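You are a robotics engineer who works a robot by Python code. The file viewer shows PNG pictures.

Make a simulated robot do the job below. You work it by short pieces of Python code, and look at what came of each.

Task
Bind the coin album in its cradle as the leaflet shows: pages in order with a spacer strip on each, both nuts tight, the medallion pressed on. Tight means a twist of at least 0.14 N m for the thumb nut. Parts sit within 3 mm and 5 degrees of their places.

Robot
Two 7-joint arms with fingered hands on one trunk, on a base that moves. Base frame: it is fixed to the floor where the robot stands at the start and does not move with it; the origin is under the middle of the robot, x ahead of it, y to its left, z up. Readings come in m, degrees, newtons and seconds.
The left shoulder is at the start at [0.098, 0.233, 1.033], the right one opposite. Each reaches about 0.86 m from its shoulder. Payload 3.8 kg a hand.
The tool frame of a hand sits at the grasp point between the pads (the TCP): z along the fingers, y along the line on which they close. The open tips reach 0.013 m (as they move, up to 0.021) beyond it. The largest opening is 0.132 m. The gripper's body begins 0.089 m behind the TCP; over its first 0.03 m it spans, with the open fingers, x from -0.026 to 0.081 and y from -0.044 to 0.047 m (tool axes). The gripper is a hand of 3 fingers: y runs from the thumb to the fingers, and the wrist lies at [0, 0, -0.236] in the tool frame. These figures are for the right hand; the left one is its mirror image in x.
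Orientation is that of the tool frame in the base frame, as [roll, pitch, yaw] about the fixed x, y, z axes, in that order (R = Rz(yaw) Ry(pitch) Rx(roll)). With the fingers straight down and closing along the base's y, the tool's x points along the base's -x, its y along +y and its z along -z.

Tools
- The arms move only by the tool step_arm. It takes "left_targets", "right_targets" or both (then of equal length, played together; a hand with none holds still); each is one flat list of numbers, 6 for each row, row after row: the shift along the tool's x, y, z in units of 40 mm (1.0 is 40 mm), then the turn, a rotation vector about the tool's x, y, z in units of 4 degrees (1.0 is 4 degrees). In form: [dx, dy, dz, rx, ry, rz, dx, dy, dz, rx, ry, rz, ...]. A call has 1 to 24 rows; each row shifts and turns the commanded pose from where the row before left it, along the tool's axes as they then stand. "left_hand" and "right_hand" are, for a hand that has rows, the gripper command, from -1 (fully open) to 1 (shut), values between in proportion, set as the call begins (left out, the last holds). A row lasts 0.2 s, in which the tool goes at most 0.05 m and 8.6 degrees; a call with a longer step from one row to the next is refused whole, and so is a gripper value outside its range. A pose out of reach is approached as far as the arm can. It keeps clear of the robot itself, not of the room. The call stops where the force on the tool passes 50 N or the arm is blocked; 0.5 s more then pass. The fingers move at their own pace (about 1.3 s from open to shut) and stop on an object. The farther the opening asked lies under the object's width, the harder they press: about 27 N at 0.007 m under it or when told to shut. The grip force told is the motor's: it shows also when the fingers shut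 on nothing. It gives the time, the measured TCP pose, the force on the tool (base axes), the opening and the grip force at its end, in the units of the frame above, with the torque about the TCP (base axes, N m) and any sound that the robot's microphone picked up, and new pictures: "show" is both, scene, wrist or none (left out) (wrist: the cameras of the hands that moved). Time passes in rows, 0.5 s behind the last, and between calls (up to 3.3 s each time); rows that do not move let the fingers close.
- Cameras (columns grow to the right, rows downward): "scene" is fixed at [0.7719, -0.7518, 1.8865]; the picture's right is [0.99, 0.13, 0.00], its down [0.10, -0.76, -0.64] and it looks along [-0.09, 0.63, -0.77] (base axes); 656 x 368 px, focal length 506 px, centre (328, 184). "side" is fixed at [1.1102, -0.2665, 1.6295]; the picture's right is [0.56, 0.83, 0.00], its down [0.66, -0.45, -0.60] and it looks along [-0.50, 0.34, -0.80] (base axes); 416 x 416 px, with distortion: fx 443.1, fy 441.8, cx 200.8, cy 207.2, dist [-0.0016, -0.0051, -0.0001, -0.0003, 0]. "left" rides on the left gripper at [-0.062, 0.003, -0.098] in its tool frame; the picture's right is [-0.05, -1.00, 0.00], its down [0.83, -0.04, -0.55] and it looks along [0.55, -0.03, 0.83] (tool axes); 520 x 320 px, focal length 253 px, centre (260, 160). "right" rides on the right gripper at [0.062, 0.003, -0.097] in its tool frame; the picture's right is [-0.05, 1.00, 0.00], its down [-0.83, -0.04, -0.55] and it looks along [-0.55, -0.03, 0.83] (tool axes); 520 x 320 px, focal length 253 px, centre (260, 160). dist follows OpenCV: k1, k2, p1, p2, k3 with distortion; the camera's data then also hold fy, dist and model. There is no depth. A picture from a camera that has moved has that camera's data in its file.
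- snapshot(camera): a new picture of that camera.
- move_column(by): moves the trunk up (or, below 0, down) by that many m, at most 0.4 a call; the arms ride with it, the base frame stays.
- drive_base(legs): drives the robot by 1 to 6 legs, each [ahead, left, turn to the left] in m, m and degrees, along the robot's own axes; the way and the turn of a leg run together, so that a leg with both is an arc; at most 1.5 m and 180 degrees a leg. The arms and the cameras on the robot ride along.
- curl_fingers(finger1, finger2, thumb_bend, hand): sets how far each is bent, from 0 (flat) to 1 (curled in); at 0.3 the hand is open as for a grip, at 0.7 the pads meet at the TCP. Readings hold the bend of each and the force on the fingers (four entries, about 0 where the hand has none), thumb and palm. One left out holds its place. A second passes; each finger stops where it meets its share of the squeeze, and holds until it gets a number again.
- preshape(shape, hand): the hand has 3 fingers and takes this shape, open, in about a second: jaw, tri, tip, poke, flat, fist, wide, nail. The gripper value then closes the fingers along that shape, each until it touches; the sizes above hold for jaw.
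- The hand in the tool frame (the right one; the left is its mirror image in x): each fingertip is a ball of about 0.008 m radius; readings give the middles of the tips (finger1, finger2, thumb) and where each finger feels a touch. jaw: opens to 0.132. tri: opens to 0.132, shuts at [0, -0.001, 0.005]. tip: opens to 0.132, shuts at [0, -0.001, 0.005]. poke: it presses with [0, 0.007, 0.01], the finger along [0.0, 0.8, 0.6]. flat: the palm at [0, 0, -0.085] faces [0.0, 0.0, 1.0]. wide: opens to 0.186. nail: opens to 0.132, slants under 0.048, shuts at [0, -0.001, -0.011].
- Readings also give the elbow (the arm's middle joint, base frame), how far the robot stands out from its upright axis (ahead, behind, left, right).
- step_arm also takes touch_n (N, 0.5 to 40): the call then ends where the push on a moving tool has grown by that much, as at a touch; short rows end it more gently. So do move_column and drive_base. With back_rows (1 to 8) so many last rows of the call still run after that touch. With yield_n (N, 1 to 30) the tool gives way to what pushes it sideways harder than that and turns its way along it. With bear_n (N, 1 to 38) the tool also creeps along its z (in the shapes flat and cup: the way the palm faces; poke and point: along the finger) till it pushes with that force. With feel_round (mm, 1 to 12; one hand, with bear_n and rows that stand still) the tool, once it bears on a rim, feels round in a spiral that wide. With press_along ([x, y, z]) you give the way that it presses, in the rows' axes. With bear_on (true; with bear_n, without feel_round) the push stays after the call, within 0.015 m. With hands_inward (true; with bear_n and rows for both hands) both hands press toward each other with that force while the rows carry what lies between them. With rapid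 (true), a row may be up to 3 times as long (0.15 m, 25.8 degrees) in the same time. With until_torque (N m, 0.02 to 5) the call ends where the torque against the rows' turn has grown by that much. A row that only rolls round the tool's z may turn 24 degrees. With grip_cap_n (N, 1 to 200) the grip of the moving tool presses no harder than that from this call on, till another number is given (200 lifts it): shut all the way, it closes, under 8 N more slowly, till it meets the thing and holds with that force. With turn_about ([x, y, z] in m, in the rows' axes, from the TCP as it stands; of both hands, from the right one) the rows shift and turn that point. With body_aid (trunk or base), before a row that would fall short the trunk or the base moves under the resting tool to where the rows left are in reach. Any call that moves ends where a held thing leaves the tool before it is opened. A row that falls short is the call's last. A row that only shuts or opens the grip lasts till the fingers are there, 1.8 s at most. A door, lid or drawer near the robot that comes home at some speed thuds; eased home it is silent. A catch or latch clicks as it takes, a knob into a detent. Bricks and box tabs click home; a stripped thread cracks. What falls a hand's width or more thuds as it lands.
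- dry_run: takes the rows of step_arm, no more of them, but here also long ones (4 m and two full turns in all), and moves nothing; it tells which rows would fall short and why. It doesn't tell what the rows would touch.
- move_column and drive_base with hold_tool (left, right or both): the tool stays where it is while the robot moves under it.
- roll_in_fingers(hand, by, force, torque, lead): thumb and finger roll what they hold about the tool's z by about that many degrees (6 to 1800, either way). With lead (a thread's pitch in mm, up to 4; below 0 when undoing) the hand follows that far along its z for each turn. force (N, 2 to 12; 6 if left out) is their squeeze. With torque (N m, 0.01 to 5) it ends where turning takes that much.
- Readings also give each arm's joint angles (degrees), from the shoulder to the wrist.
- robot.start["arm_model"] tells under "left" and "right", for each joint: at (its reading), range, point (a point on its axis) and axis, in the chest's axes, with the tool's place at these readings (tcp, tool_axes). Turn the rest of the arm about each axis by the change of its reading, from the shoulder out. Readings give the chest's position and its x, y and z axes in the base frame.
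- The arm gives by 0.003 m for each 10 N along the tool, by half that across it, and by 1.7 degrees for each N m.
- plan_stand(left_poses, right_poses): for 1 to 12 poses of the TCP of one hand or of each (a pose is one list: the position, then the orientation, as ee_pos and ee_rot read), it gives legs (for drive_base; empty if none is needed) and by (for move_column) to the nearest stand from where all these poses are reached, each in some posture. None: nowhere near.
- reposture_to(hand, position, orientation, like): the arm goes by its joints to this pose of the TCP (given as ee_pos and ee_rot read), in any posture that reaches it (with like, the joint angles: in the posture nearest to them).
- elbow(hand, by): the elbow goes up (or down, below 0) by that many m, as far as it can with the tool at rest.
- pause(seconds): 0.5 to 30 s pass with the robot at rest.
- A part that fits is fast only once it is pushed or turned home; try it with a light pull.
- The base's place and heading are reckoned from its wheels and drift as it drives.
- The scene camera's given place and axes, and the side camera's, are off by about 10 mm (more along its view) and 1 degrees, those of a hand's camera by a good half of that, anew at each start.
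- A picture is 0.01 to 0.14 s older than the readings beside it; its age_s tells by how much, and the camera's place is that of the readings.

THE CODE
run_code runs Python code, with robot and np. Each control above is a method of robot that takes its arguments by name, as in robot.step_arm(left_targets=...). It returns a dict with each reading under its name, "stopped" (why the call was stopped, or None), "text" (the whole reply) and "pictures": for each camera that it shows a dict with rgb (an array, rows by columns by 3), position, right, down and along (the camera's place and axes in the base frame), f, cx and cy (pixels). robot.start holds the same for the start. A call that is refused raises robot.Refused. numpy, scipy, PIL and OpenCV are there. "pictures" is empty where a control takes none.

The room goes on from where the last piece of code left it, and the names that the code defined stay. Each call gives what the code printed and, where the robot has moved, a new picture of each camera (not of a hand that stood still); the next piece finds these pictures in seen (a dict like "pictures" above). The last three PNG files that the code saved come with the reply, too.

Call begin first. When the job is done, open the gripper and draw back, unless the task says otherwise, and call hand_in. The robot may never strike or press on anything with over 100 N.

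Request:
begin()

```text
The code runs in /workdir/runs/start0.
clock: 0.0
left_ee_pos: [0.4826, 0.2337, 1.0333]
left_ee_rot: [179.9, 0.0, -179.9]
left_contact_force: [0.2, -0.2, 0.3]
left_wrist_torque: [0.01, 0.04, -0.02]
left_width: 0.1318
left_finger_force: 0.0
left_shape: jaw
left_bend: [0.3, 0.3, 0.3]
left_finger forces: [0.0, 0.1, 0.0, 0.0, 0.1, 0.1]
left_fingertips: [[-0.0127, 0.0738, 0.0051], [0.0118, 0.0734, 0.0054], [-0.0004, -0.0751, 0.0042]]
left_joint angles: [127.8, 75.8, -57.9, 98.3, -68.5, 115.2, -31.1]
left_elbow: [0.3187, 0.444, 1.1312]
right_ee_pos: [0.4661, -0.1787, 0.9817]
right_ee_rot: [-179.9, 0.1, 179.9]
right_contact_force: [-0.9, -0.6, -0.3]
right_wrist_torque: [0.0, 0.0, 0.0]
right_width: 0.1319
right_finger_force: 0.1
right_shape: jaw
right_bend: [0.3, 0.3, 0.3]
right_finger forces: [0.1, 0.0, 0.1, 0.0, 0.1, 0.0]
right_fingertips: [[0.0119, 0.0736, 0.005], [-0.012, 0.0737, 0.0043], [0.0003, -0.0749, 0.0039]]
right_joint angles: [115.9, 67.1, -46.7, 106.7, 106.6, -115.2, -18.5]
right_elbow: [0.3519, -0.4241, 1.0841]
trunk travel left (down, up): [-0.325, 0.157]
robot x, y, heading: [0.002, 0.0005, 0.1]
stands out: [0.569, 0.283, 0.518, 0.496]
chest position: [0.0524, -0.0003, 1.0266]
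chest axes: [[0.8578, 0.0, -0.514], [0.0, 1.0, 0.0], [0.514, 0.0, 0.8578]]
at 0 s; pictures: scene, right, left, side
```

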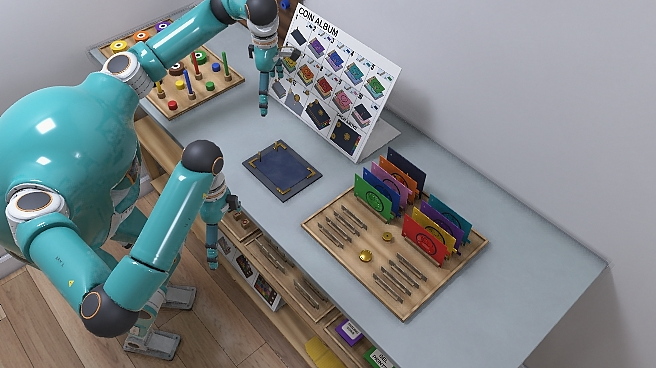

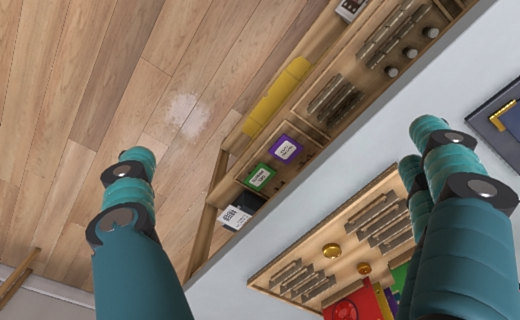

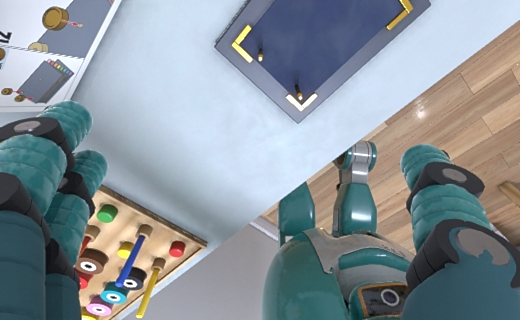

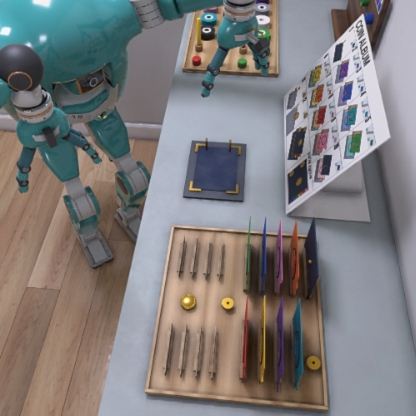

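```python
import cv2
from PIL import Image
S=robot.start
print(S.keys())
for k,p in S['pictures'].items():
    print(k,{a:(np.round(b,4).tolist() if a!='rgb' and not isinstance(b,str) else None) for a,b in p.items()})
print(S['arm_model'])
def up(img,name,s=3,box=None):
    if box is not None: img=img[box[1]:box[3],box[0]:box[2]]
    im=cv2.resize(np.ascontiguousarray(img),None,fx=s,fy=s,interpolation=cv2.INTER_CUBIC)
    Image.fromarray(im).save(name)
up(S['pictures']['scene']['rgb'],'a.png',6,(260,0,420,170))
up(S['pictures']['side']['rgb'],'b.png',3)
up(S['pictures']['scene']['rgb'],'c.png',5,(230,130,500,330))
```

```text
dict_keys(['stopped', 'text', 'clock', 'left_ee_pos', 'left_ee_rot', 'left_contact_force', 'left_wrist_torque', 'left_width', 'left_finger_force', 'left_shape', 'left_bend', 'left_finger forces', 'left_fingertips', 'left_joint angles', 'left_elbow', 'right_ee_pos', 'right_ee_rot', 'right_contact_force', 'right_wrist_torque', 'right_width', 'right_finger_force', 'right_shape', 'right_bend', 'right_finger forces', 'right_fingertips', 'right_joint angles', 'right_elbow', 'trunk travel left (down, up)', 'robot x, y, heading', 'stands out', 'chest position', 'chest axes', 'pictures', 'arm_model'])
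scene {'position': [0.7719, -0.7518, 1.8865], 'right': [0.991, 0.1338, 0.0], 'down': [0.1028, -0.7614, -0.6401], 'along': [-0.0856, 0.6343, -0.7683], 'f': 505.5, 'cx': 328.0, 'cy': 184.0, 'age_s': 0.033, 'rgb': None}
right {'position': [0.4045, -0.1764, 1.0813], 'right': [0.0525, 0.9987, -0.0008], 'down': [0.8303, -0.0432, 0.5556], 'along': [0.5548, -0.0298, -0.8314], 'f': 253.3, 'cx': 260.0, 'cy': 160.0, 'age_s': 0.019, 'rgb': None}
left {'position': [0.5437, 0.2367, 1.1325], 'right': [0.0539, -0.9986, 0.003], 'down': [-0.8306, -0.0432, 0.5552], 'along': [-0.5543, -0.0324, -0.8317], 'f': 253.3, 'cx': 260.0, 'cy': 160.0, 'age_s': 0.037, 'rgb': None}
side {'position': [1.1102, -0.2665, 1.6295], 'right': [0.5588, 0.8293, 0.0], 'down': [0.6637, -0.4472, -0.5996], 'along': [-0.4973, 0.3351, -0.8003], 'f': 443.1, 'cx': 200.8, 'cy': 207.2, 'fy': 441.8, 'dist': [-0.0016, -0.0051, -0.0001, -0.0003, 0.0], 'model': None, 'age_s': 0.019, 'rgb': None}
{'left': {'at': [127.76, 75.76, -57.85, 98.31, -68.54, 115.16, -31.11], 'range': [[-66.0, 170.0], [-23.0, 147.0], [-147.0, 147.0], [2.0, 144.0], [-164.0, 164.0], [-115.0, 115.0], [-172.0, 172.0]], 'point': [[0.02, 0.1739, 0.0], [0.0361, 0.2332, 0.0314], [0.076, 0.3029, 0.0853], [0.1763, 0.4455, 0.2316], [0.2069, 0.39, 0.3086], [0.2439, 0.2334, 0.4313], [0.2722, 0.2334, 0.3841]], 'axis': [[0.0, -0.9553, -0.2955], [-0.6123, -0.2336, 0.7553], [-0.4123, -0.7208, -0.5572], [0.8774, -0.1494, -0.4559], [-0.1832, 0.7739, -0.6062], [0.7337, 0.5181, 0.4397], [-0.5144, 0.0006, 0.8576]], 'slides': [False, False, False, False, False, False, False], 'tcp': [0.3655, 0.2333, 0.2286], 'tool_axes': [[-0.8576, -0.0016, -0.5144], [-0.001, 1.0, -0.0013], [0.5144, -0.0006, -0.8576]]}, 'right': {'at': [115.87, 67.07, -46.72, 106.66, 106.57, -115.17, -18.5],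 'range': [[-66.0, 170.0], [-23.0, 147.0], [-147.0, 147.0], [2.0, 144.0], [-164.0, 164.0], [-115.0, 115.0], [-172.0, 172.0]], 'point': [[0.02, -0.1739, 0.0], [0.0384, -0.2343, 0.028], [0.0944, -0.2969, 0.0758], [0.2312, -0.4222, 0.2076], [0.252, -0.3529, 0.2762], [0.2574, -0.1792, 0.3799], [0.2858, -0.1792, 0.3328]], 'axis': [[0.0, -0.9553, 0.2955], [0.4363, -0.2659, -0.8596], [0.5798, -0.6475, 0.4946], [-0.7894, -0.2961, 0.5378], [0.0271, 0.8584, 0.5123], [0.8129, -0.3172, 0.4884], [0.515, -0.0001, -0.8572]], 'slides': [False, False, False, False, False, False, False], 'tcp': [0.3792, -0.1792, 0.1773], 'tool_axes': [[-0.8572, -0.0001, -0.515], [0.0, 1.0, -0.0001], [0.515, -0.0001, -0.8572]]}}
at 0 s; pictures: a.png, b.png, c.png
```

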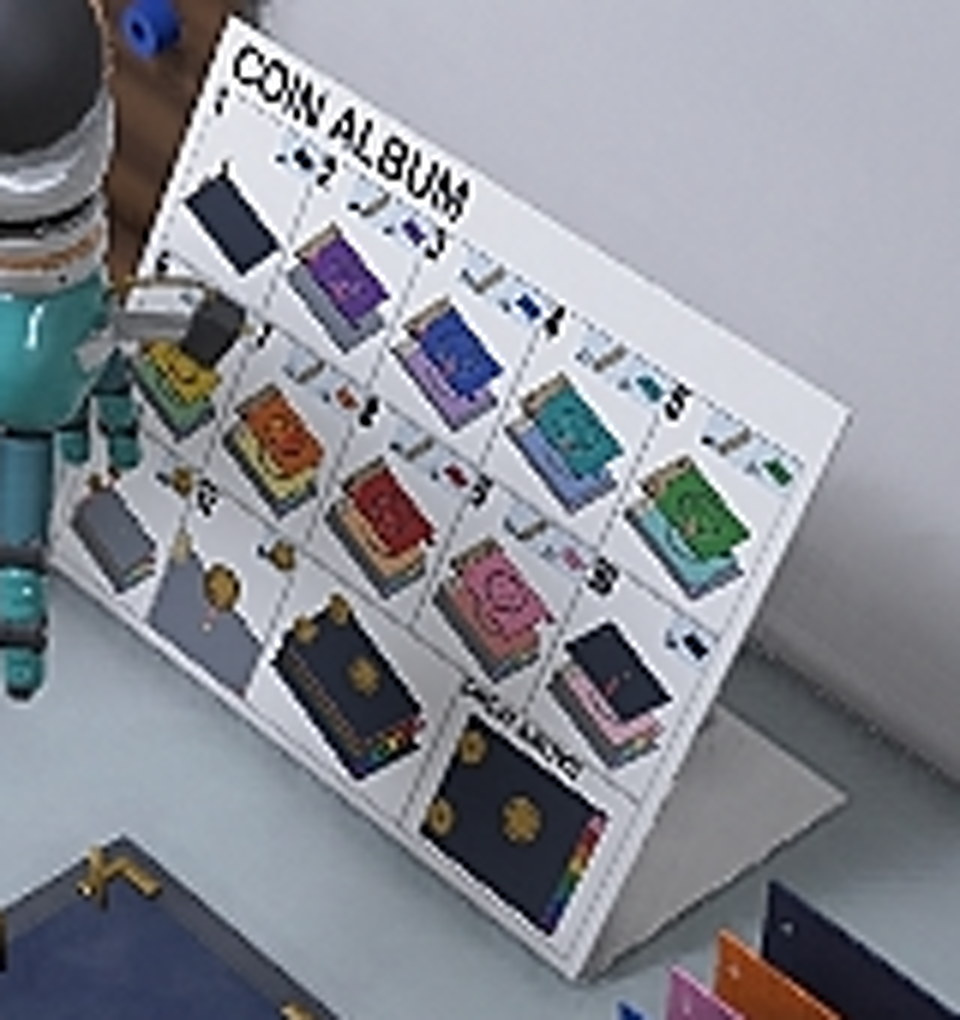

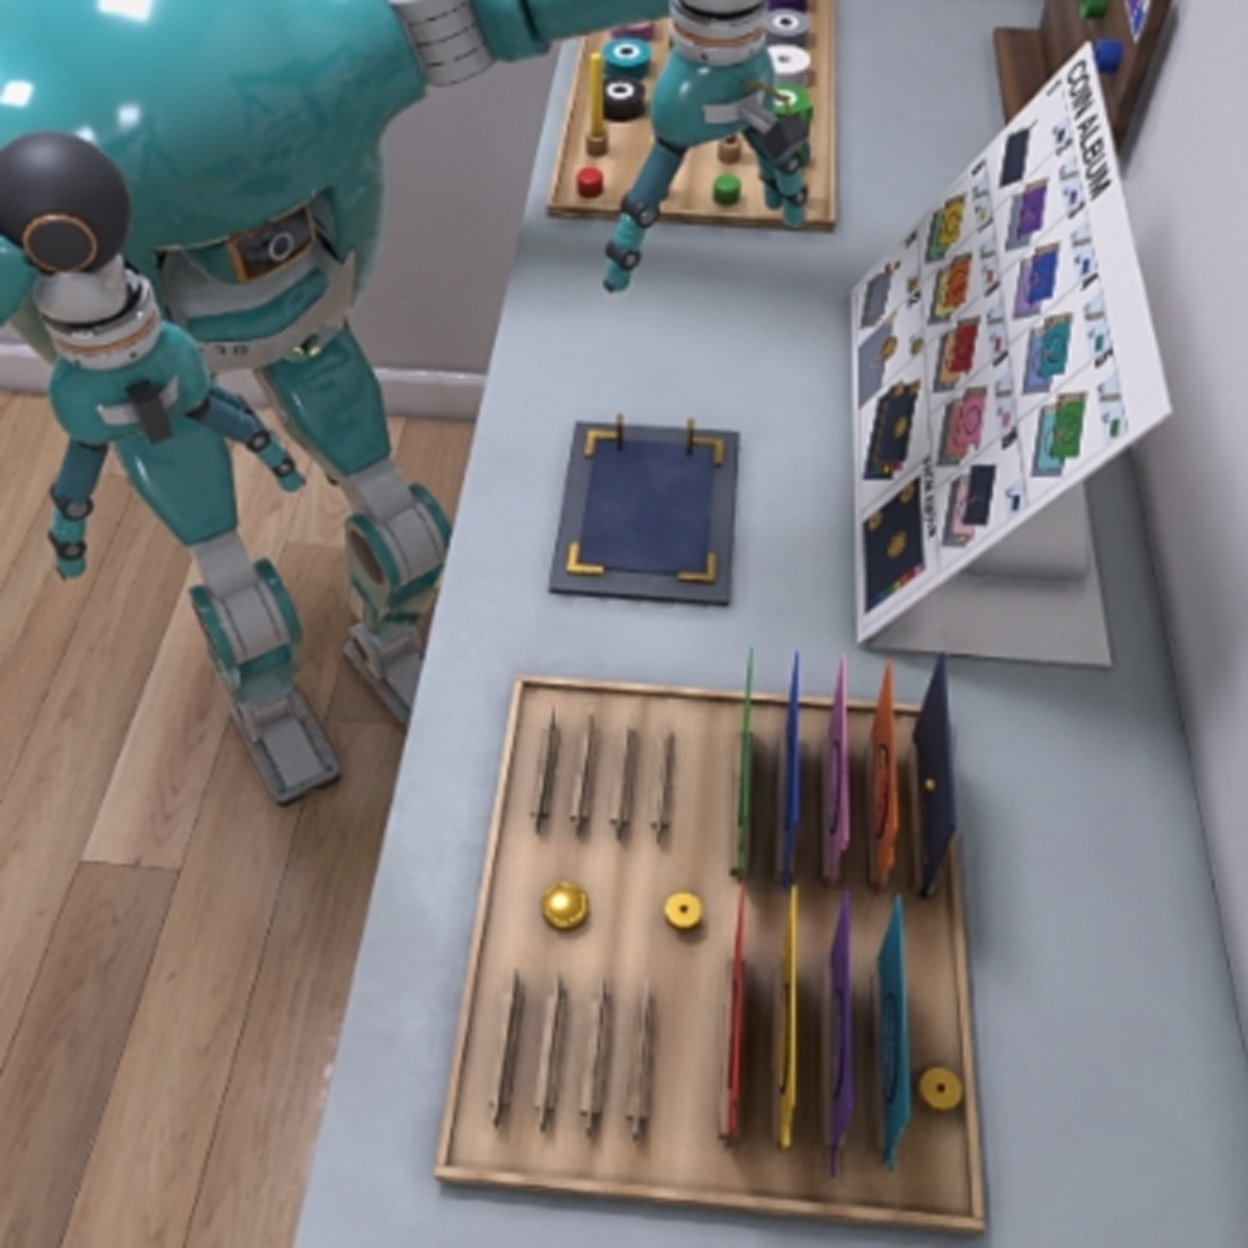

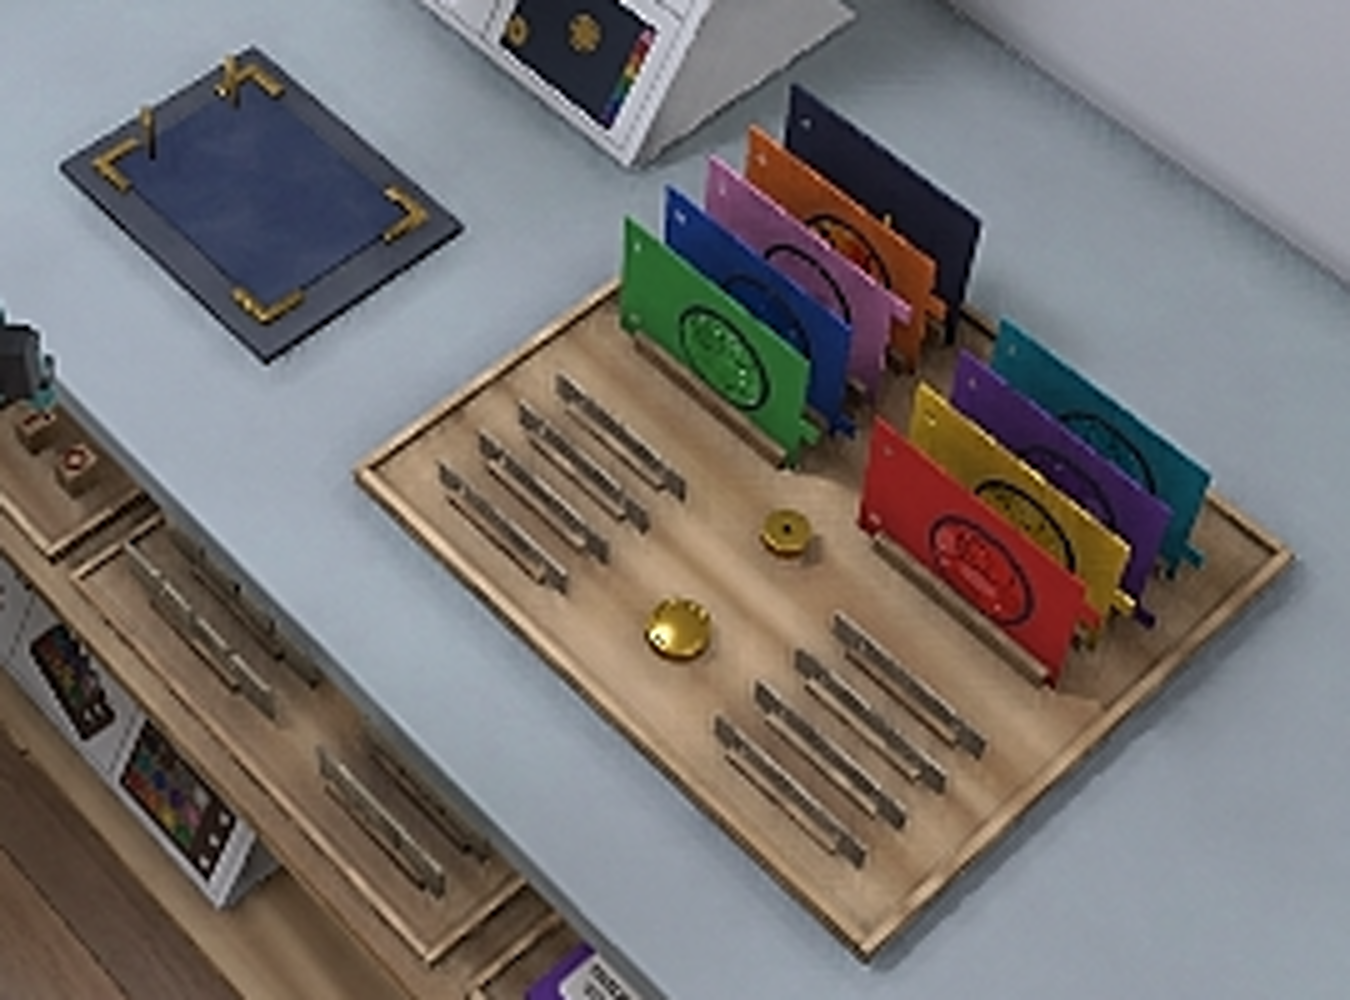

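```python
from scipy.spatial.transform import Rotation as Rot
np.set_printoptions(precision=4,suppress=True,linewidth=160)
def ray(p,u,v):
    d=np.array(p['along'])+(u-p['cx'])/p['f']*np.array(p['right'])+(v-p['cy'])/p.get('fy',p['f'])*np.array(p['down'])
    return np.array(p['position']),d/np.linalg.norm(d)
def proj(p,X):
    X=np.asarray(X,float)-np.array(p['position'])
    z=X@np.array(p['along'])
    return np.stack([p['cx']+p['f']*(X@np.array(p['right']))/z,p['cy']+p.get('fy',p['f'])*(X@np.array(p['down']))/z],-1)
def tri(obs):
    A=np.zeros((3,3));b=np.zeros(3);rs=[]
    for p,u,v in obs:
        o,d=ray(p,u,v);M=np.eye(3)-np.outer(d,d);A+=M;b+=M@o;rs.append((o,M))
    X=np.linalg.solve(A,b)
    return X,np.array([np.linalg.norm(M@(X-o)) for o,M in rs])
def onz(p,u,v,z):
    o,d=ray(p,u,v);return o+d*(z-o[2])/d[2]
sc=S['pictures']['scene'];sd=S['pictures']['side']
def C(u,v):return (sc,230+u/5-0.4,130+v/5-0.4)
def B(u,v):return (sd,u/3-0.33,v/3-0.33)
pts={'cr1':(C(60,168),B(577,423)),'cr2':(C(250,47),B(740,432)),'cr3':(C(463,228),B(730,603)),'cr4':(C(266,360),B(551,592)),
'post1top':(C(146,108),B(619,415)),'post2top':(C(232,57),B(691,420)),
'tr1':(C(355,472),B(518,678)),'tr2':(C(866,955),B(438,1175)),'tr3':(C(1295,555),B(984,1226)),
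'med':(C(679,626),B(565,905)),'nut1':(C(787,528),B(683,909)),
'greenTL':(C(627,217),B(751,648)),'redTL':(C(878,416),B(742,885)),'coverTL':(C(793,86),B(941,653)),'tealTL':(C(1003,317),B(898,895)),
'leafBR':(C(632,165),B(862,640)),'leafTR':((sc,260+850/6,412/6),B(1170,412)),'leafTL':((sc,260+230/6,15/6),B(1088,42))}
for k,o in pts.items():
    print(k,*tri(o))
```

```text
cr1 [0.3925 0.1899 0.7953] [0.003 0.003]
cr2 [0.4823 0.3027 0.7949] [0.0025 0.0025]
cr3 [0.6301 0.1788 0.7941] [0.0013 0.0013]
cr4 [0.5377 0.0696 0.7918] [0.0034 0.0034]
post1top [0.4474 0.197  0.8459] [0.0032 0.0032]
post2top [0.4879 0.2417 0.8479] [0.0028 0.0028]
tr1 [0.5985 0.0006 0.7966] [0.0019 0.0019]
tr2 [ 0.8765 -0.2292  0.7874] [0.0012 0.0012]
tr3 [1.0841 0.0197 0.7931] [0.0018 0.0018]
med [ 0.7757 -0.0719  0.7988] [0.0018 0.0018]
nut1 [ 0.8253 -0.0102  0.8058] [0.0014 0.0014]
greenTL [0.7263 0.114  0.893 ] [0.0007 0.0007]
redTL [0.8615 0.0027 0.8909] [0.0019 0.0019]
coverTL [0.8059 0.2125 0.9016] [0.0002 0.0002]
tealTL [0.9207 0.0748 0.8915] [0.0001 0.0001]
leafBR [0.7203 0.237  0.7995] [0.0003 0.0003]
leafTR [0.8185 0.3413 1.065 ] [0.0003 0.0003]
leafTL [0.4992 0.6061 1.0702] [0.0032 0.0032]
at 0 s; pictures: none, as the robot has not moved
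```

```python
TH=np.radians(50.0)
RT=Rot.from_euler('z',TH).as_matrix()   # table->base
def toT(X):return np.asarray(X)@RT
def toB(X):return RT@np.asarray(X,float)
for k,o in pts.items(): print(k,toT(tri(o)[0]))
for n,uv,z in [('edge',(560,0),.785),('edge',(440,570),.785),('edge',(296,1248),.785),('wall',(0,395),0),('wall',(470,420),0),('footR',(280,803),0),('footR',(340,775),0),('toy',(548,215),.795),('toy',(836,228),.795),('backedge',(1150,530),.785),('backedge',(1248,1000),.785)]:
    print(n,toT(onz(*B(*uv),z)))
print(toT(onz(sc,166,360,0)),toT(onz(sc,180,338,0)),toT(onz(sc,195,290,0)),toT(onz(sc,123,350,0)))
```

```text
cr1 [ 0.3978 -0.1786  0.7953]
cr2 [ 0.5419 -0.1749  0.7949]
cr3 [ 0.542  -0.3678  0.7941]
cr4 [ 0.3989 -0.3672  0.7918]
post1top [ 0.4385 -0.2161  0.8459]
post2top [ 0.4988 -0.2184  0.8479]
tr1 [ 0.3852 -0.4581  0.7966]
tr2 [ 0.3878 -0.8188  0.7874]
tr3 [ 0.712  -0.8178  0.7931]
med [ 0.4435 -0.6405  0.7988]
nut1 [ 0.5227 -0.6387  0.8058]
greenTL [ 0.5542 -0.4831  0.893 ]
redTL [ 0.5558 -0.6583  0.8909]
coverTL [ 0.6808 -0.4808  0.9016]
tealTL [ 0.6491 -0.6573  0.8915]
leafBR [ 0.6445 -0.3995  0.7995]
leafTR [ 0.7876 -0.4077  1.065 ]
leafTL [0.7852 0.0072 1.0702]
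edge [0.2898 0.5524 0.785 ]
edge [ 0.3044 -0.3529  0.785 ]
edge [ 0.312  -0.8686  0.785 ]
wall [-0.7262  0.5797  0.    ]
wall [0.1057 0.605  0.    ]
footR [-0.0327 -0.1673  0.    ]
footR [ 0.0402 -0.1144  0.    ]
toy [0.333  0.1119 0.795 ]
toy [0.6249 0.1213 0.795 ]
backedge [ 0.8882 -0.2477  0.785 ]
backedge [ 0.8949 -0.6559  0.785 ]
[-0.0534 -0.1396  0.    ] [ 0.0315 -0.1007  0.    ] [0.1875 0.0359 0.    ] [-0.1547  0.0045  0.    ]
at 0 s; pictures: none, as the robot has not moved
```

```python
r=robot.drive_base(legs=[[0.766*0.15,-0.643*0.15,0],[0,0,50],[0,-0.25,0]])
print(r['text'])
```

```text
clock: 6.2
left_ee_pos: [0.4254, 0.2717, 1.0324]
left_ee_rot: [-179.9, 0.1, -128.8]
left_contact_force: [0.1, 0.5, -0.8]
left_wrist_torque: [0.0, -0.01, -0.03]
left_width: 0.1318
left_finger_force: 0.2
left_shape: jaw
left_bend: [0.3, 0.3, 0.3]
left_finger forces: [0.1, 0.0, 0.0, 0.0, 0.0, 0.0]
left_fingertips: [[-0.0127, 0.0738, 0.0051], [0.0118, 0.0734, 0.0054], [-0.0004, -0.0751, 0.0042]]
left_joint angles: [127.8, 75.7, -57.9, 98.3, -68.5, 115.2, -31.1]
left_elbow: [0.1603, 0.2785, 1.132]
right_ee_pos: [0.7369, 0.0023, 0.9825]
right_ee_rot: [-180.0, 0.1, -128.8]
right_contact_force: [-0.2, 0.1, 0.2]
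right_wrist_torque: [-0.04, 0.01, -0.01]
right_width: 0.1319
right_finger_force: 0.0
right_shape: jaw
right_bend: [0.3, 0.3, 0.3]
right_finger forces: [0.0, 0.0, 0.1, 0.0, 0.0, 0.1]
right_fingertips: [[0.0119, 0.0736, 0.005], [-0.012, 0.0737, 0.0043], [0.0003, -0.0749, 0.0039]]
right_joint angles: [115.9, 67.1, -46.7, 106.7, 106.6, -115.2, -18.5]
right_elbow: [0.8563, -0.2368, 1.0831]
trunk travel left (down, up): [-0.325, 0.157]
robot x, y, heading: [0.3092, -0.2479, 51.2]
stands out: [0.569, 0.283, 0.518, 0.495]
chest position: [0.3373, -0.2102, 1.025]
chest axes: [[0.5375, 0.6684, -0.5141], [-0.7795, 0.6265, -0.0005], [0.3217, 0.4009, 0.8578]]
at 6 s; pictures: scene, right, left, side
```

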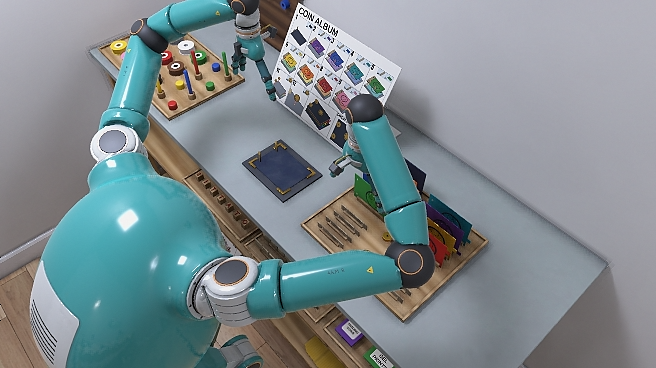

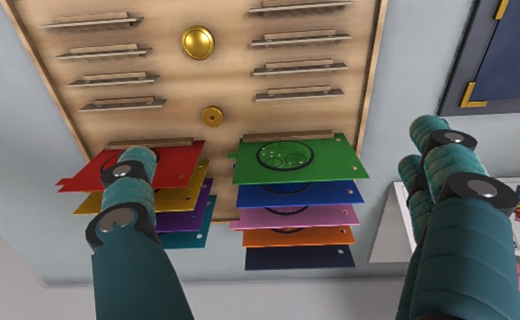

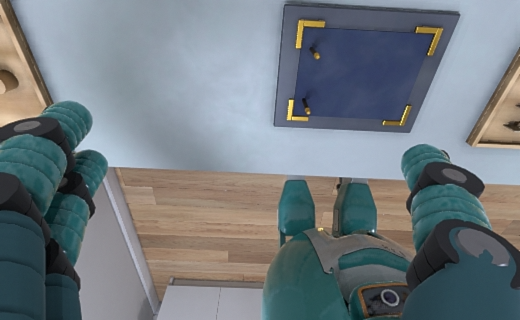

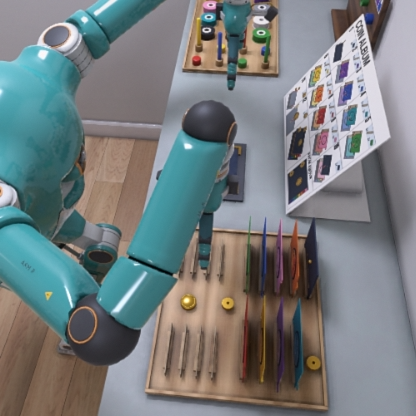

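```python
LAST={'r':r}
def upd(r):
    LAST['r']=r
    return r
def pose(h,r=None):
    r=r or LAST['r']
    return toT(np.array(r[h+'_ee_pos'])), RT.T@Rot.from_euler('xyz',r[h+'_ee_rot'],degrees=True).as_matrix()
def Rzy(z,y):
    z=np.array(z,float);z/=np.linalg.norm(z);y=np.array(y,float);y-=z*(y@z);y/=np.linalg.norm(y)
    return np.stack([np.cross(y,z),y,z],1)
def rv(axis,deg):
    a=np.array(axis,float);return Rot.from_rotvec(a/np.linalg.norm(a)*np.radians(deg)).as_matrix()
def path(p0,R0,way,step=0.03,astep=7.0,n=None):
    out=[];p,R=np.array(p0,float),R0
    for p1,R1 in way:
        p1=np.array(p1,float)
        if R1 is None:R1=R
        w=Rot.from_matrix(R.T@R1).as_rotvec()
        k=n or max(1,int(np.ceil(max(np.linalg.norm(p1-p)/step,np.degrees(np.linalg.norm(w))/astep))))
        for i in range(1,k+1):
            out.append((p+(p1-p)*i/k,R@Rot.from_rotvec(w*i/k).as_matrix()))
        p,R=p1,R1
    return out
def rows(p0,R0,ps):
    o=[];p,R=p0,R0
    for p1,R1 in ps:
        o.append(list(R.T@(p1-p)/0.04)+list(np.degrees(Rot.from_matrix(R.T@R1).as_rotvec())/4));p,R=p1,R1
    return np.array(o)
def brief(h,r=None):
    r=r or LAST['r'];p,R=pose(h,r)
    print(h,'p',p,'z',R[:,2].round(3),'y',R[:,1].round(3),'F',toT(r[h+'_contact_force']).round(1),'T',toT(r[h+'_wrist_torque']).round(2),'w',r[h+'_width'],'g',r[h+'_finger_force'],'stop',r['stopped'])
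    print('    q',r[h+'_joint angles'],'elbow',toT(r[h+'_elbow']).round(3))
def dry(h,way):
    p0,R0=pose(h);rw=rows(p0,R0,path(p0,R0,way,n=1))
    d=robot.dry_run(**{h+'_targets':rw.ravel().tolist()});print(d['text']);return d
def move(h,way,step=0.03,astep=7.0,grip=None,hold=0,quiet=False,**kw):
    p0,R0=pose(h);rw=rows(p0,R0,path(p0,R0,way,step,astep))
    if hold: rw=np.vstack([rw,np.zeros((hold,6))])
    for i in range(0,len(rw),24):
        a={h+'_targets':rw[i:i+24].ravel().tolist()}
        if grip is not None and i==0:a[h+'_hand']=grip
        r=upd(robot.step_arm(**a,**kw))
        if r['stopped']:break
    if not quiet or r['stopped']:brief(h)
    return r
def snap(c):
    r=robot.snapshot(camera=c);return r['pictures'][c]
Rl=Rzy((0.48,0,-0.877),(0,1,0))
brief('left');brief('right')
dry('left',[((0.40,0.05,1.06),None)])
dry('right',[((0.50,-0.5,1.05),Rl),((0.635,-0.3,1.0),Rl),((0.635,-0.1,1.0),Rl)])
```

```text
left p [ 0.4816 -0.1512  1.0324] z [ 0.002 -0.002 -1.   ] y [-0.021  1.    -0.002] F [ 0.4  0.2 -0.8] T [-0.01 -0.01 -0.03] w 0.1318 g 0.2 stop None
    q [127.8, 75.7, -57.9, 98.3, -68.5, 115.2, -31.1] elbow [0.316 0.056 1.132]
right p [ 0.4754 -0.563   0.9825] z [ 0.002  0.    -1.   ] y [-0.021  1.    -0.   ] F [-0.1  0.2  0.2] T [-0.02  0.04 -0.01] w 0.1319 g 0.0 stop None
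    q [115.9, 67.1, -46.7, 106.7, 106.6, -115.2, -18.5] elbow [ 0.369 -0.808  1.083]
left hand would fall short: row 1 (row 1: joint 1, 6 at its end (1 is at the shoulder); short by 0.027 m and 0.0 degrees; another posture of the arm reaches the last pose; with body_aid the robot looks for a place from which the rows are in reach)
left fingertips at the last pose, as now bent (base frame): [[0.168, 0.394, 1.056], [0.153, 0.375, 1.056], [0.277, 0.292, 1.057]]
right hand would fall short: row 3 (row 3: the arm would meet the other arm; short by 0.107 m and 0.0 degrees; no clear posture reaches the last pose from here; it does with the base 0.141 m ahead and 0.141 to the left; with body_aid the robot looks for a place from which the rows are in reach)
right fingertips at the last pose, as now bent (base frame): [[0.423, 0.463, 0.99], [0.437, 0.479, 1.001], [0.544, 0.375, 0.996]]
at 6 s; pictures: scene, side
```

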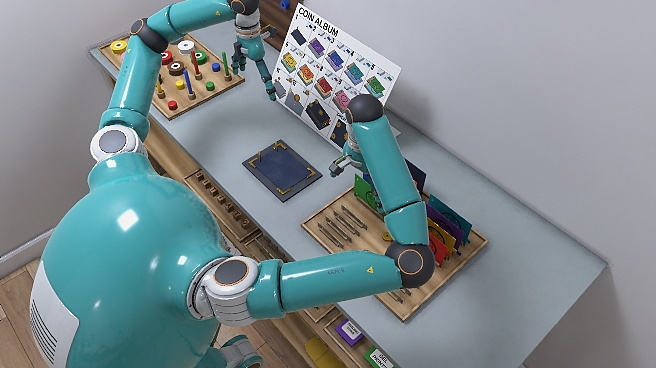

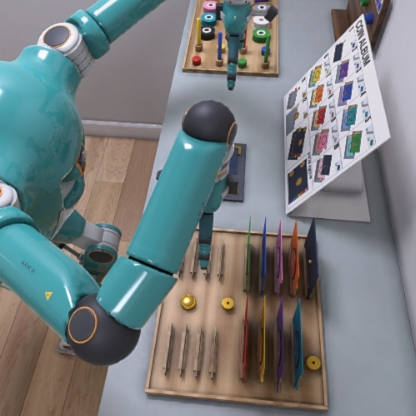

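```python
r=upd(robot.move_column(by=0.12));print(r['text'])
dry('left',[((0.40,0.05,1.06),Rzy((0.2,0,-1),(0,1,0)))])
```

```text
clock: 8.3
left_ee_pos: [0.4267, 0.2724, 1.1507]
left_ee_rot: [180.0, -0.4, -128.6]
left_contact_force: [0.5, 0.3, -0.3]
left_wrist_torque: [0.01, 0.0, 0.01]
left_width: 0.1318
left_finger_force: 0.1
left_shape: jaw
left_bend: [0.3, 0.3, 0.3]
left_finger forces: [0.1, 0.2, 0.1, 0.0, 0.0, 0.1]
left_fingertips: [[-0.0127, 0.0738, 0.0051], [0.0118, 0.0734, 0.0054], [-0.0004, -0.0751, 0.0042]]
left_joint angles: [108.7, 66.7, -54.9, 89.5, -74.7, 115.2, -36.9]
left_elbow: [0.1623, 0.247, 1.2534]
right_ee_pos: [0.7378, 0.0027, 1.099]
right_ee_rot: [-180.0, -0.2, -128.7]
right_contact_force: [0.4, 0.5, -0.3]
right_wrist_torque: [-0.02, 0.01, 0.01]
right_width: 0.1319
right_finger_force: 0.2
right_shape: jaw
right_bend: [0.3, 0.3, 0.3]
right_finger forces: [0.0, 0.0, 0.1, 0.0, 0.0, 0.0]
right_fingertips: [[0.0119, 0.0736, 0.005], [-0.012, 0.0737, 0.0043], [0.0003, -0.0749, 0.0039]]
right_joint angles: [99.2, 59.0, -46.5, 98.1, 100.3, -115.1, -25.6]
right_elbow: [0.8255, -0.2513, 1.2081]
trunk travel left (down, up): [-0.445, 0.037]
robot x, y, heading: [0.3094, -0.2481, 51.2]
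stands out: [0.572, 0.28, 0.501, 0.483]
chest position: [0.3127, -0.2406, 1.1516]
chest axes: [[0.6022, 0.7491, -0.276], [-0.7794, 0.6265, 0.0], [0.1729, 0.2151, 0.9612]]
every row is in reach
left fingertips at the last pose, as now bent (base frame): [[0.17, 0.396, 1.059], [0.154, 0.378, 1.055], [0.276, 0.291, 1.058]]
at 8 s; pictures: scene, right, left, side
```

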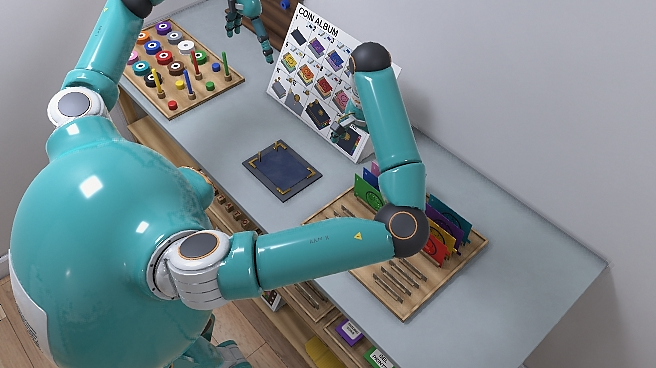

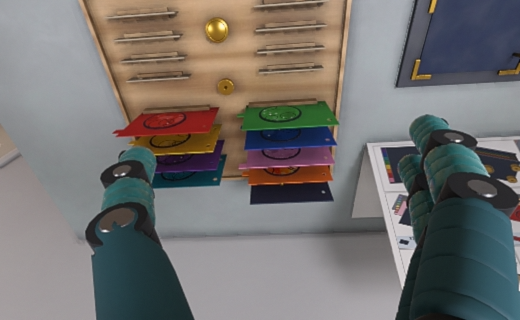

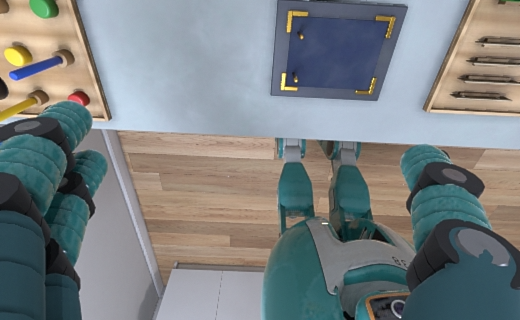

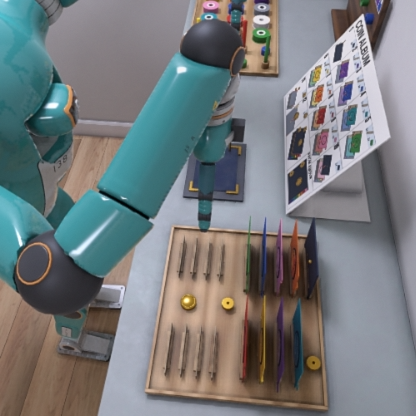

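```python
move('left',[((0.40,0.10,1.10),Rzy((0.2,0,-1),(0,1,0)))])
dry('right',[((0.52,-0.45,1.05),Rl),((0.62,-0.3,1.0),Rl),((0.62,-0.1,1.0),Rl)])
move('right',[((0.52,-0.45,1.05),Rl),((0.62,-0.30,1.0),Rl)])
L=[snap('right')]
up(L[0]['rgb'][::-1,::-1],'a.png',3)
```

```text
left p [0.3998 0.0989 1.1011] z [ 0.199 -0.001 -0.98 ] y [0.003 1.    0.   ] F [0.2 0.2 0.4] T [ 0.01  0.01 -0.01] w 0.1318 g 0.1 stop None
    q [95.3, 114.2, -64.0, 103.8, -71.3, 89.9, -75.6] elbow [0.065 0.151 1.266]
right hand would fall short: row 3 (row 3: the arm is stretched; short by 0.089 m and 0.0 degrees; no clear posture reaches the last pose from here; it does with the base 0.2 m ahead and 0.0 to the left; with body_aid the robot looks for a place from which the rows are in reach)
right fingertips at the last pose, as now bent (base frame): [[0.413, 0.453, 0.99], [0.427, 0.469, 1.001], [0.534, 0.365, 0.997]]
right p [ 0.6193 -0.299   0.9991] z [ 0.48  -0.003 -0.877] y [ 0.002  1.    -0.003] F [-0.6 -0.7  0. ] T [-0.01 -0.02  0.01] w 0.1319 g 0.0 stop None
    q [110.5, 19.3, -71.6, 66.1, 65.6, -84.4, -18.1] elbow [ 0.383 -0.572  1.187]
at 13 s; pictures: scene, right, left, side, a.png
```

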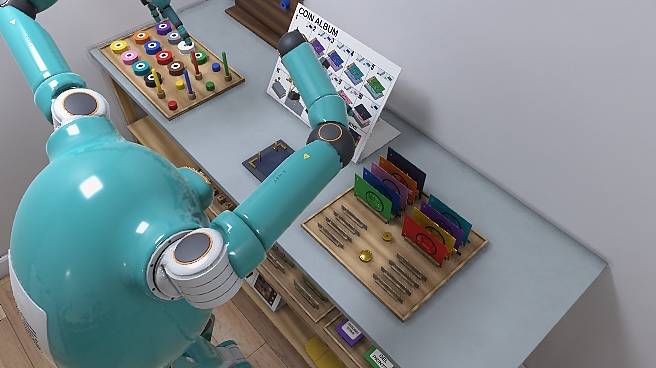

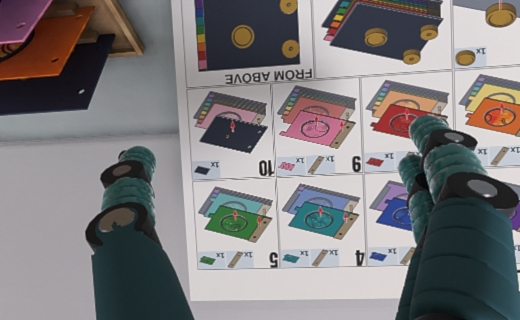

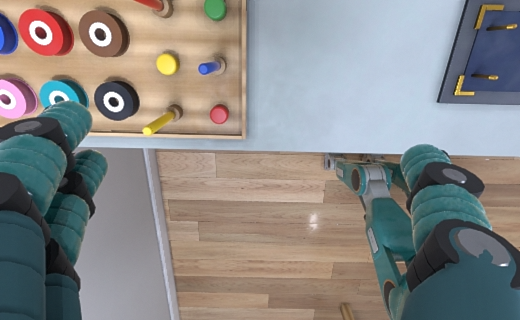

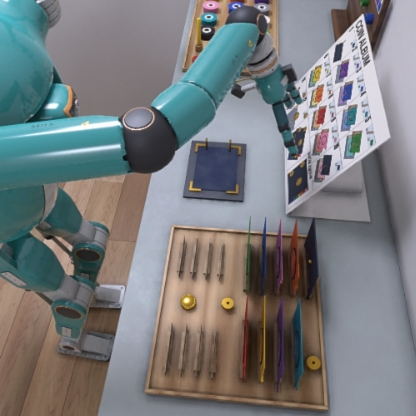

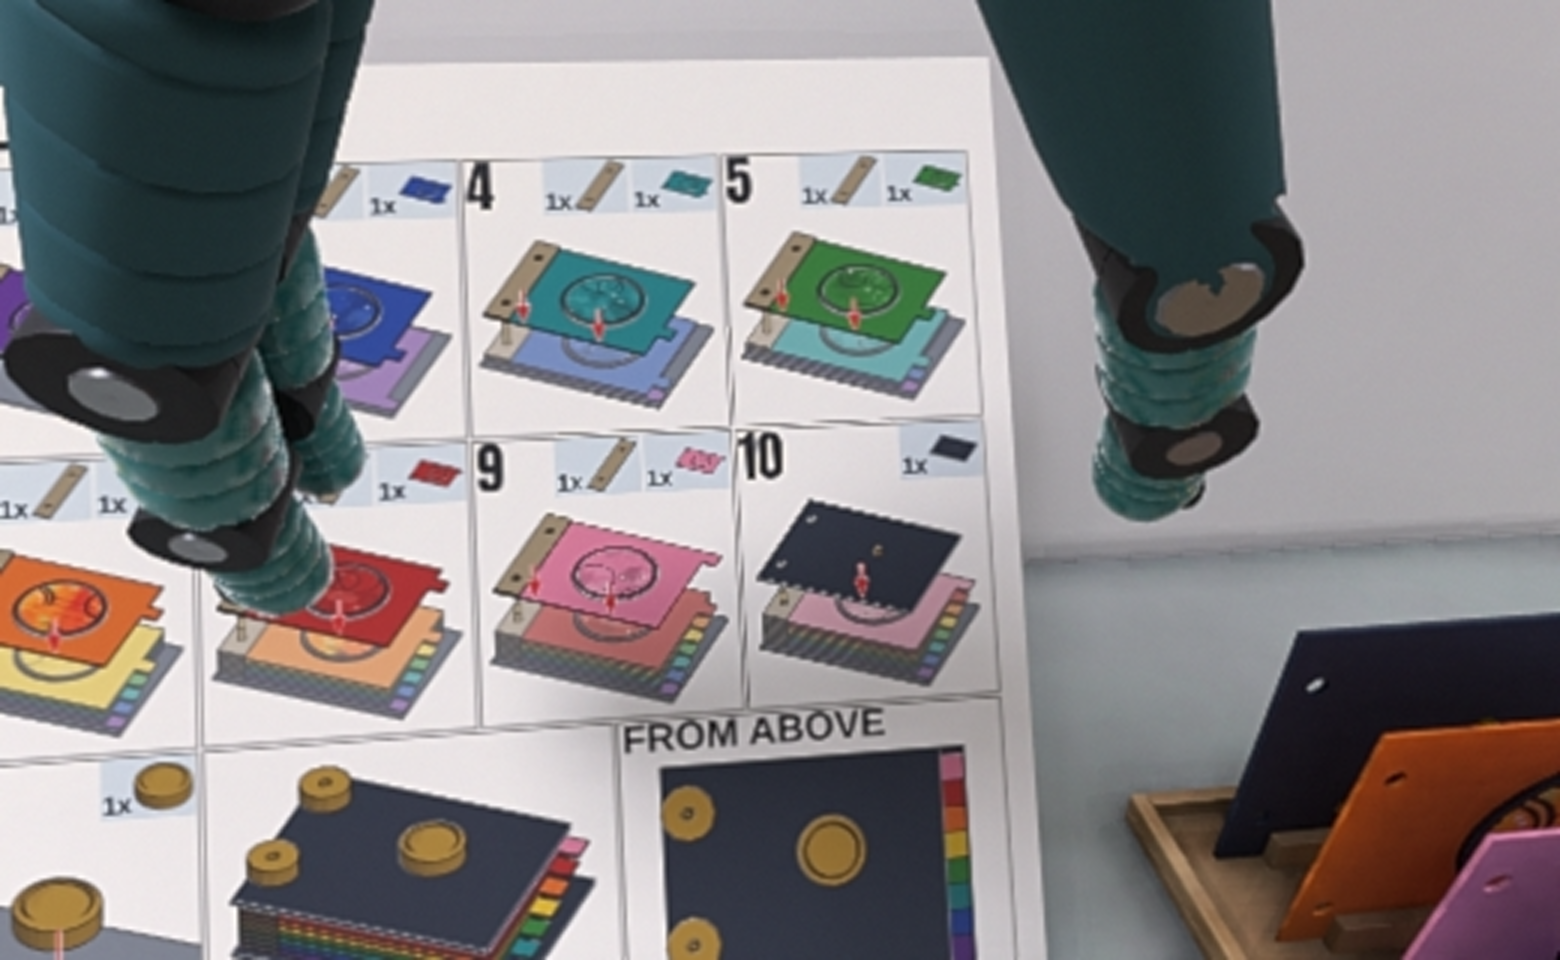

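```python
R2=rv((0,0,1),22)@Rl
move('right',[((0.60,-0.20,1.0),R2)])
L.append(snap('right'))
R3=rv((0,0,1),22)@Rzy((0.35,0,-0.93),(0,1,0))
move('right',[((0.58,-0.19,0.93),R3)])
L.append(snap('right'))
up(L[1]['rgb'][::-1,::-1],'a.png',3)
up(L[2]['rgb'][::-1,::-1],'b.png',3)
```

```text
right p [ 0.6013 -0.2032  1.0018] z [ 0.441  0.182 -0.879] y [-0.374  0.928  0.005] F [-0.1 -0.2 -0.3] T [-0.06 -0.04 -0.05] w 0.1319 g 0.1 stop None
    q [112.1, 9.4, -68.5, 55.3, 68.3, -76.2, -39.7] elbow [ 0.37  -0.513  1.183]
right p [ 0.5807 -0.1883  0.9276] z [ 0.327  0.13  -0.936] y [-0.372  0.928 -0.002] F [0.1 0.1 0.8] T [-0.01  0.02  0.02] w 0.1319 g 0.0 stop None
    q [108.5, 0.4, -69.0, 42.8, 69.8, -76.0, -45.0] elbow [ 0.352 -0.478  1.149]
at 16 s; pictures: scene, right, side, a.png, b.png
```

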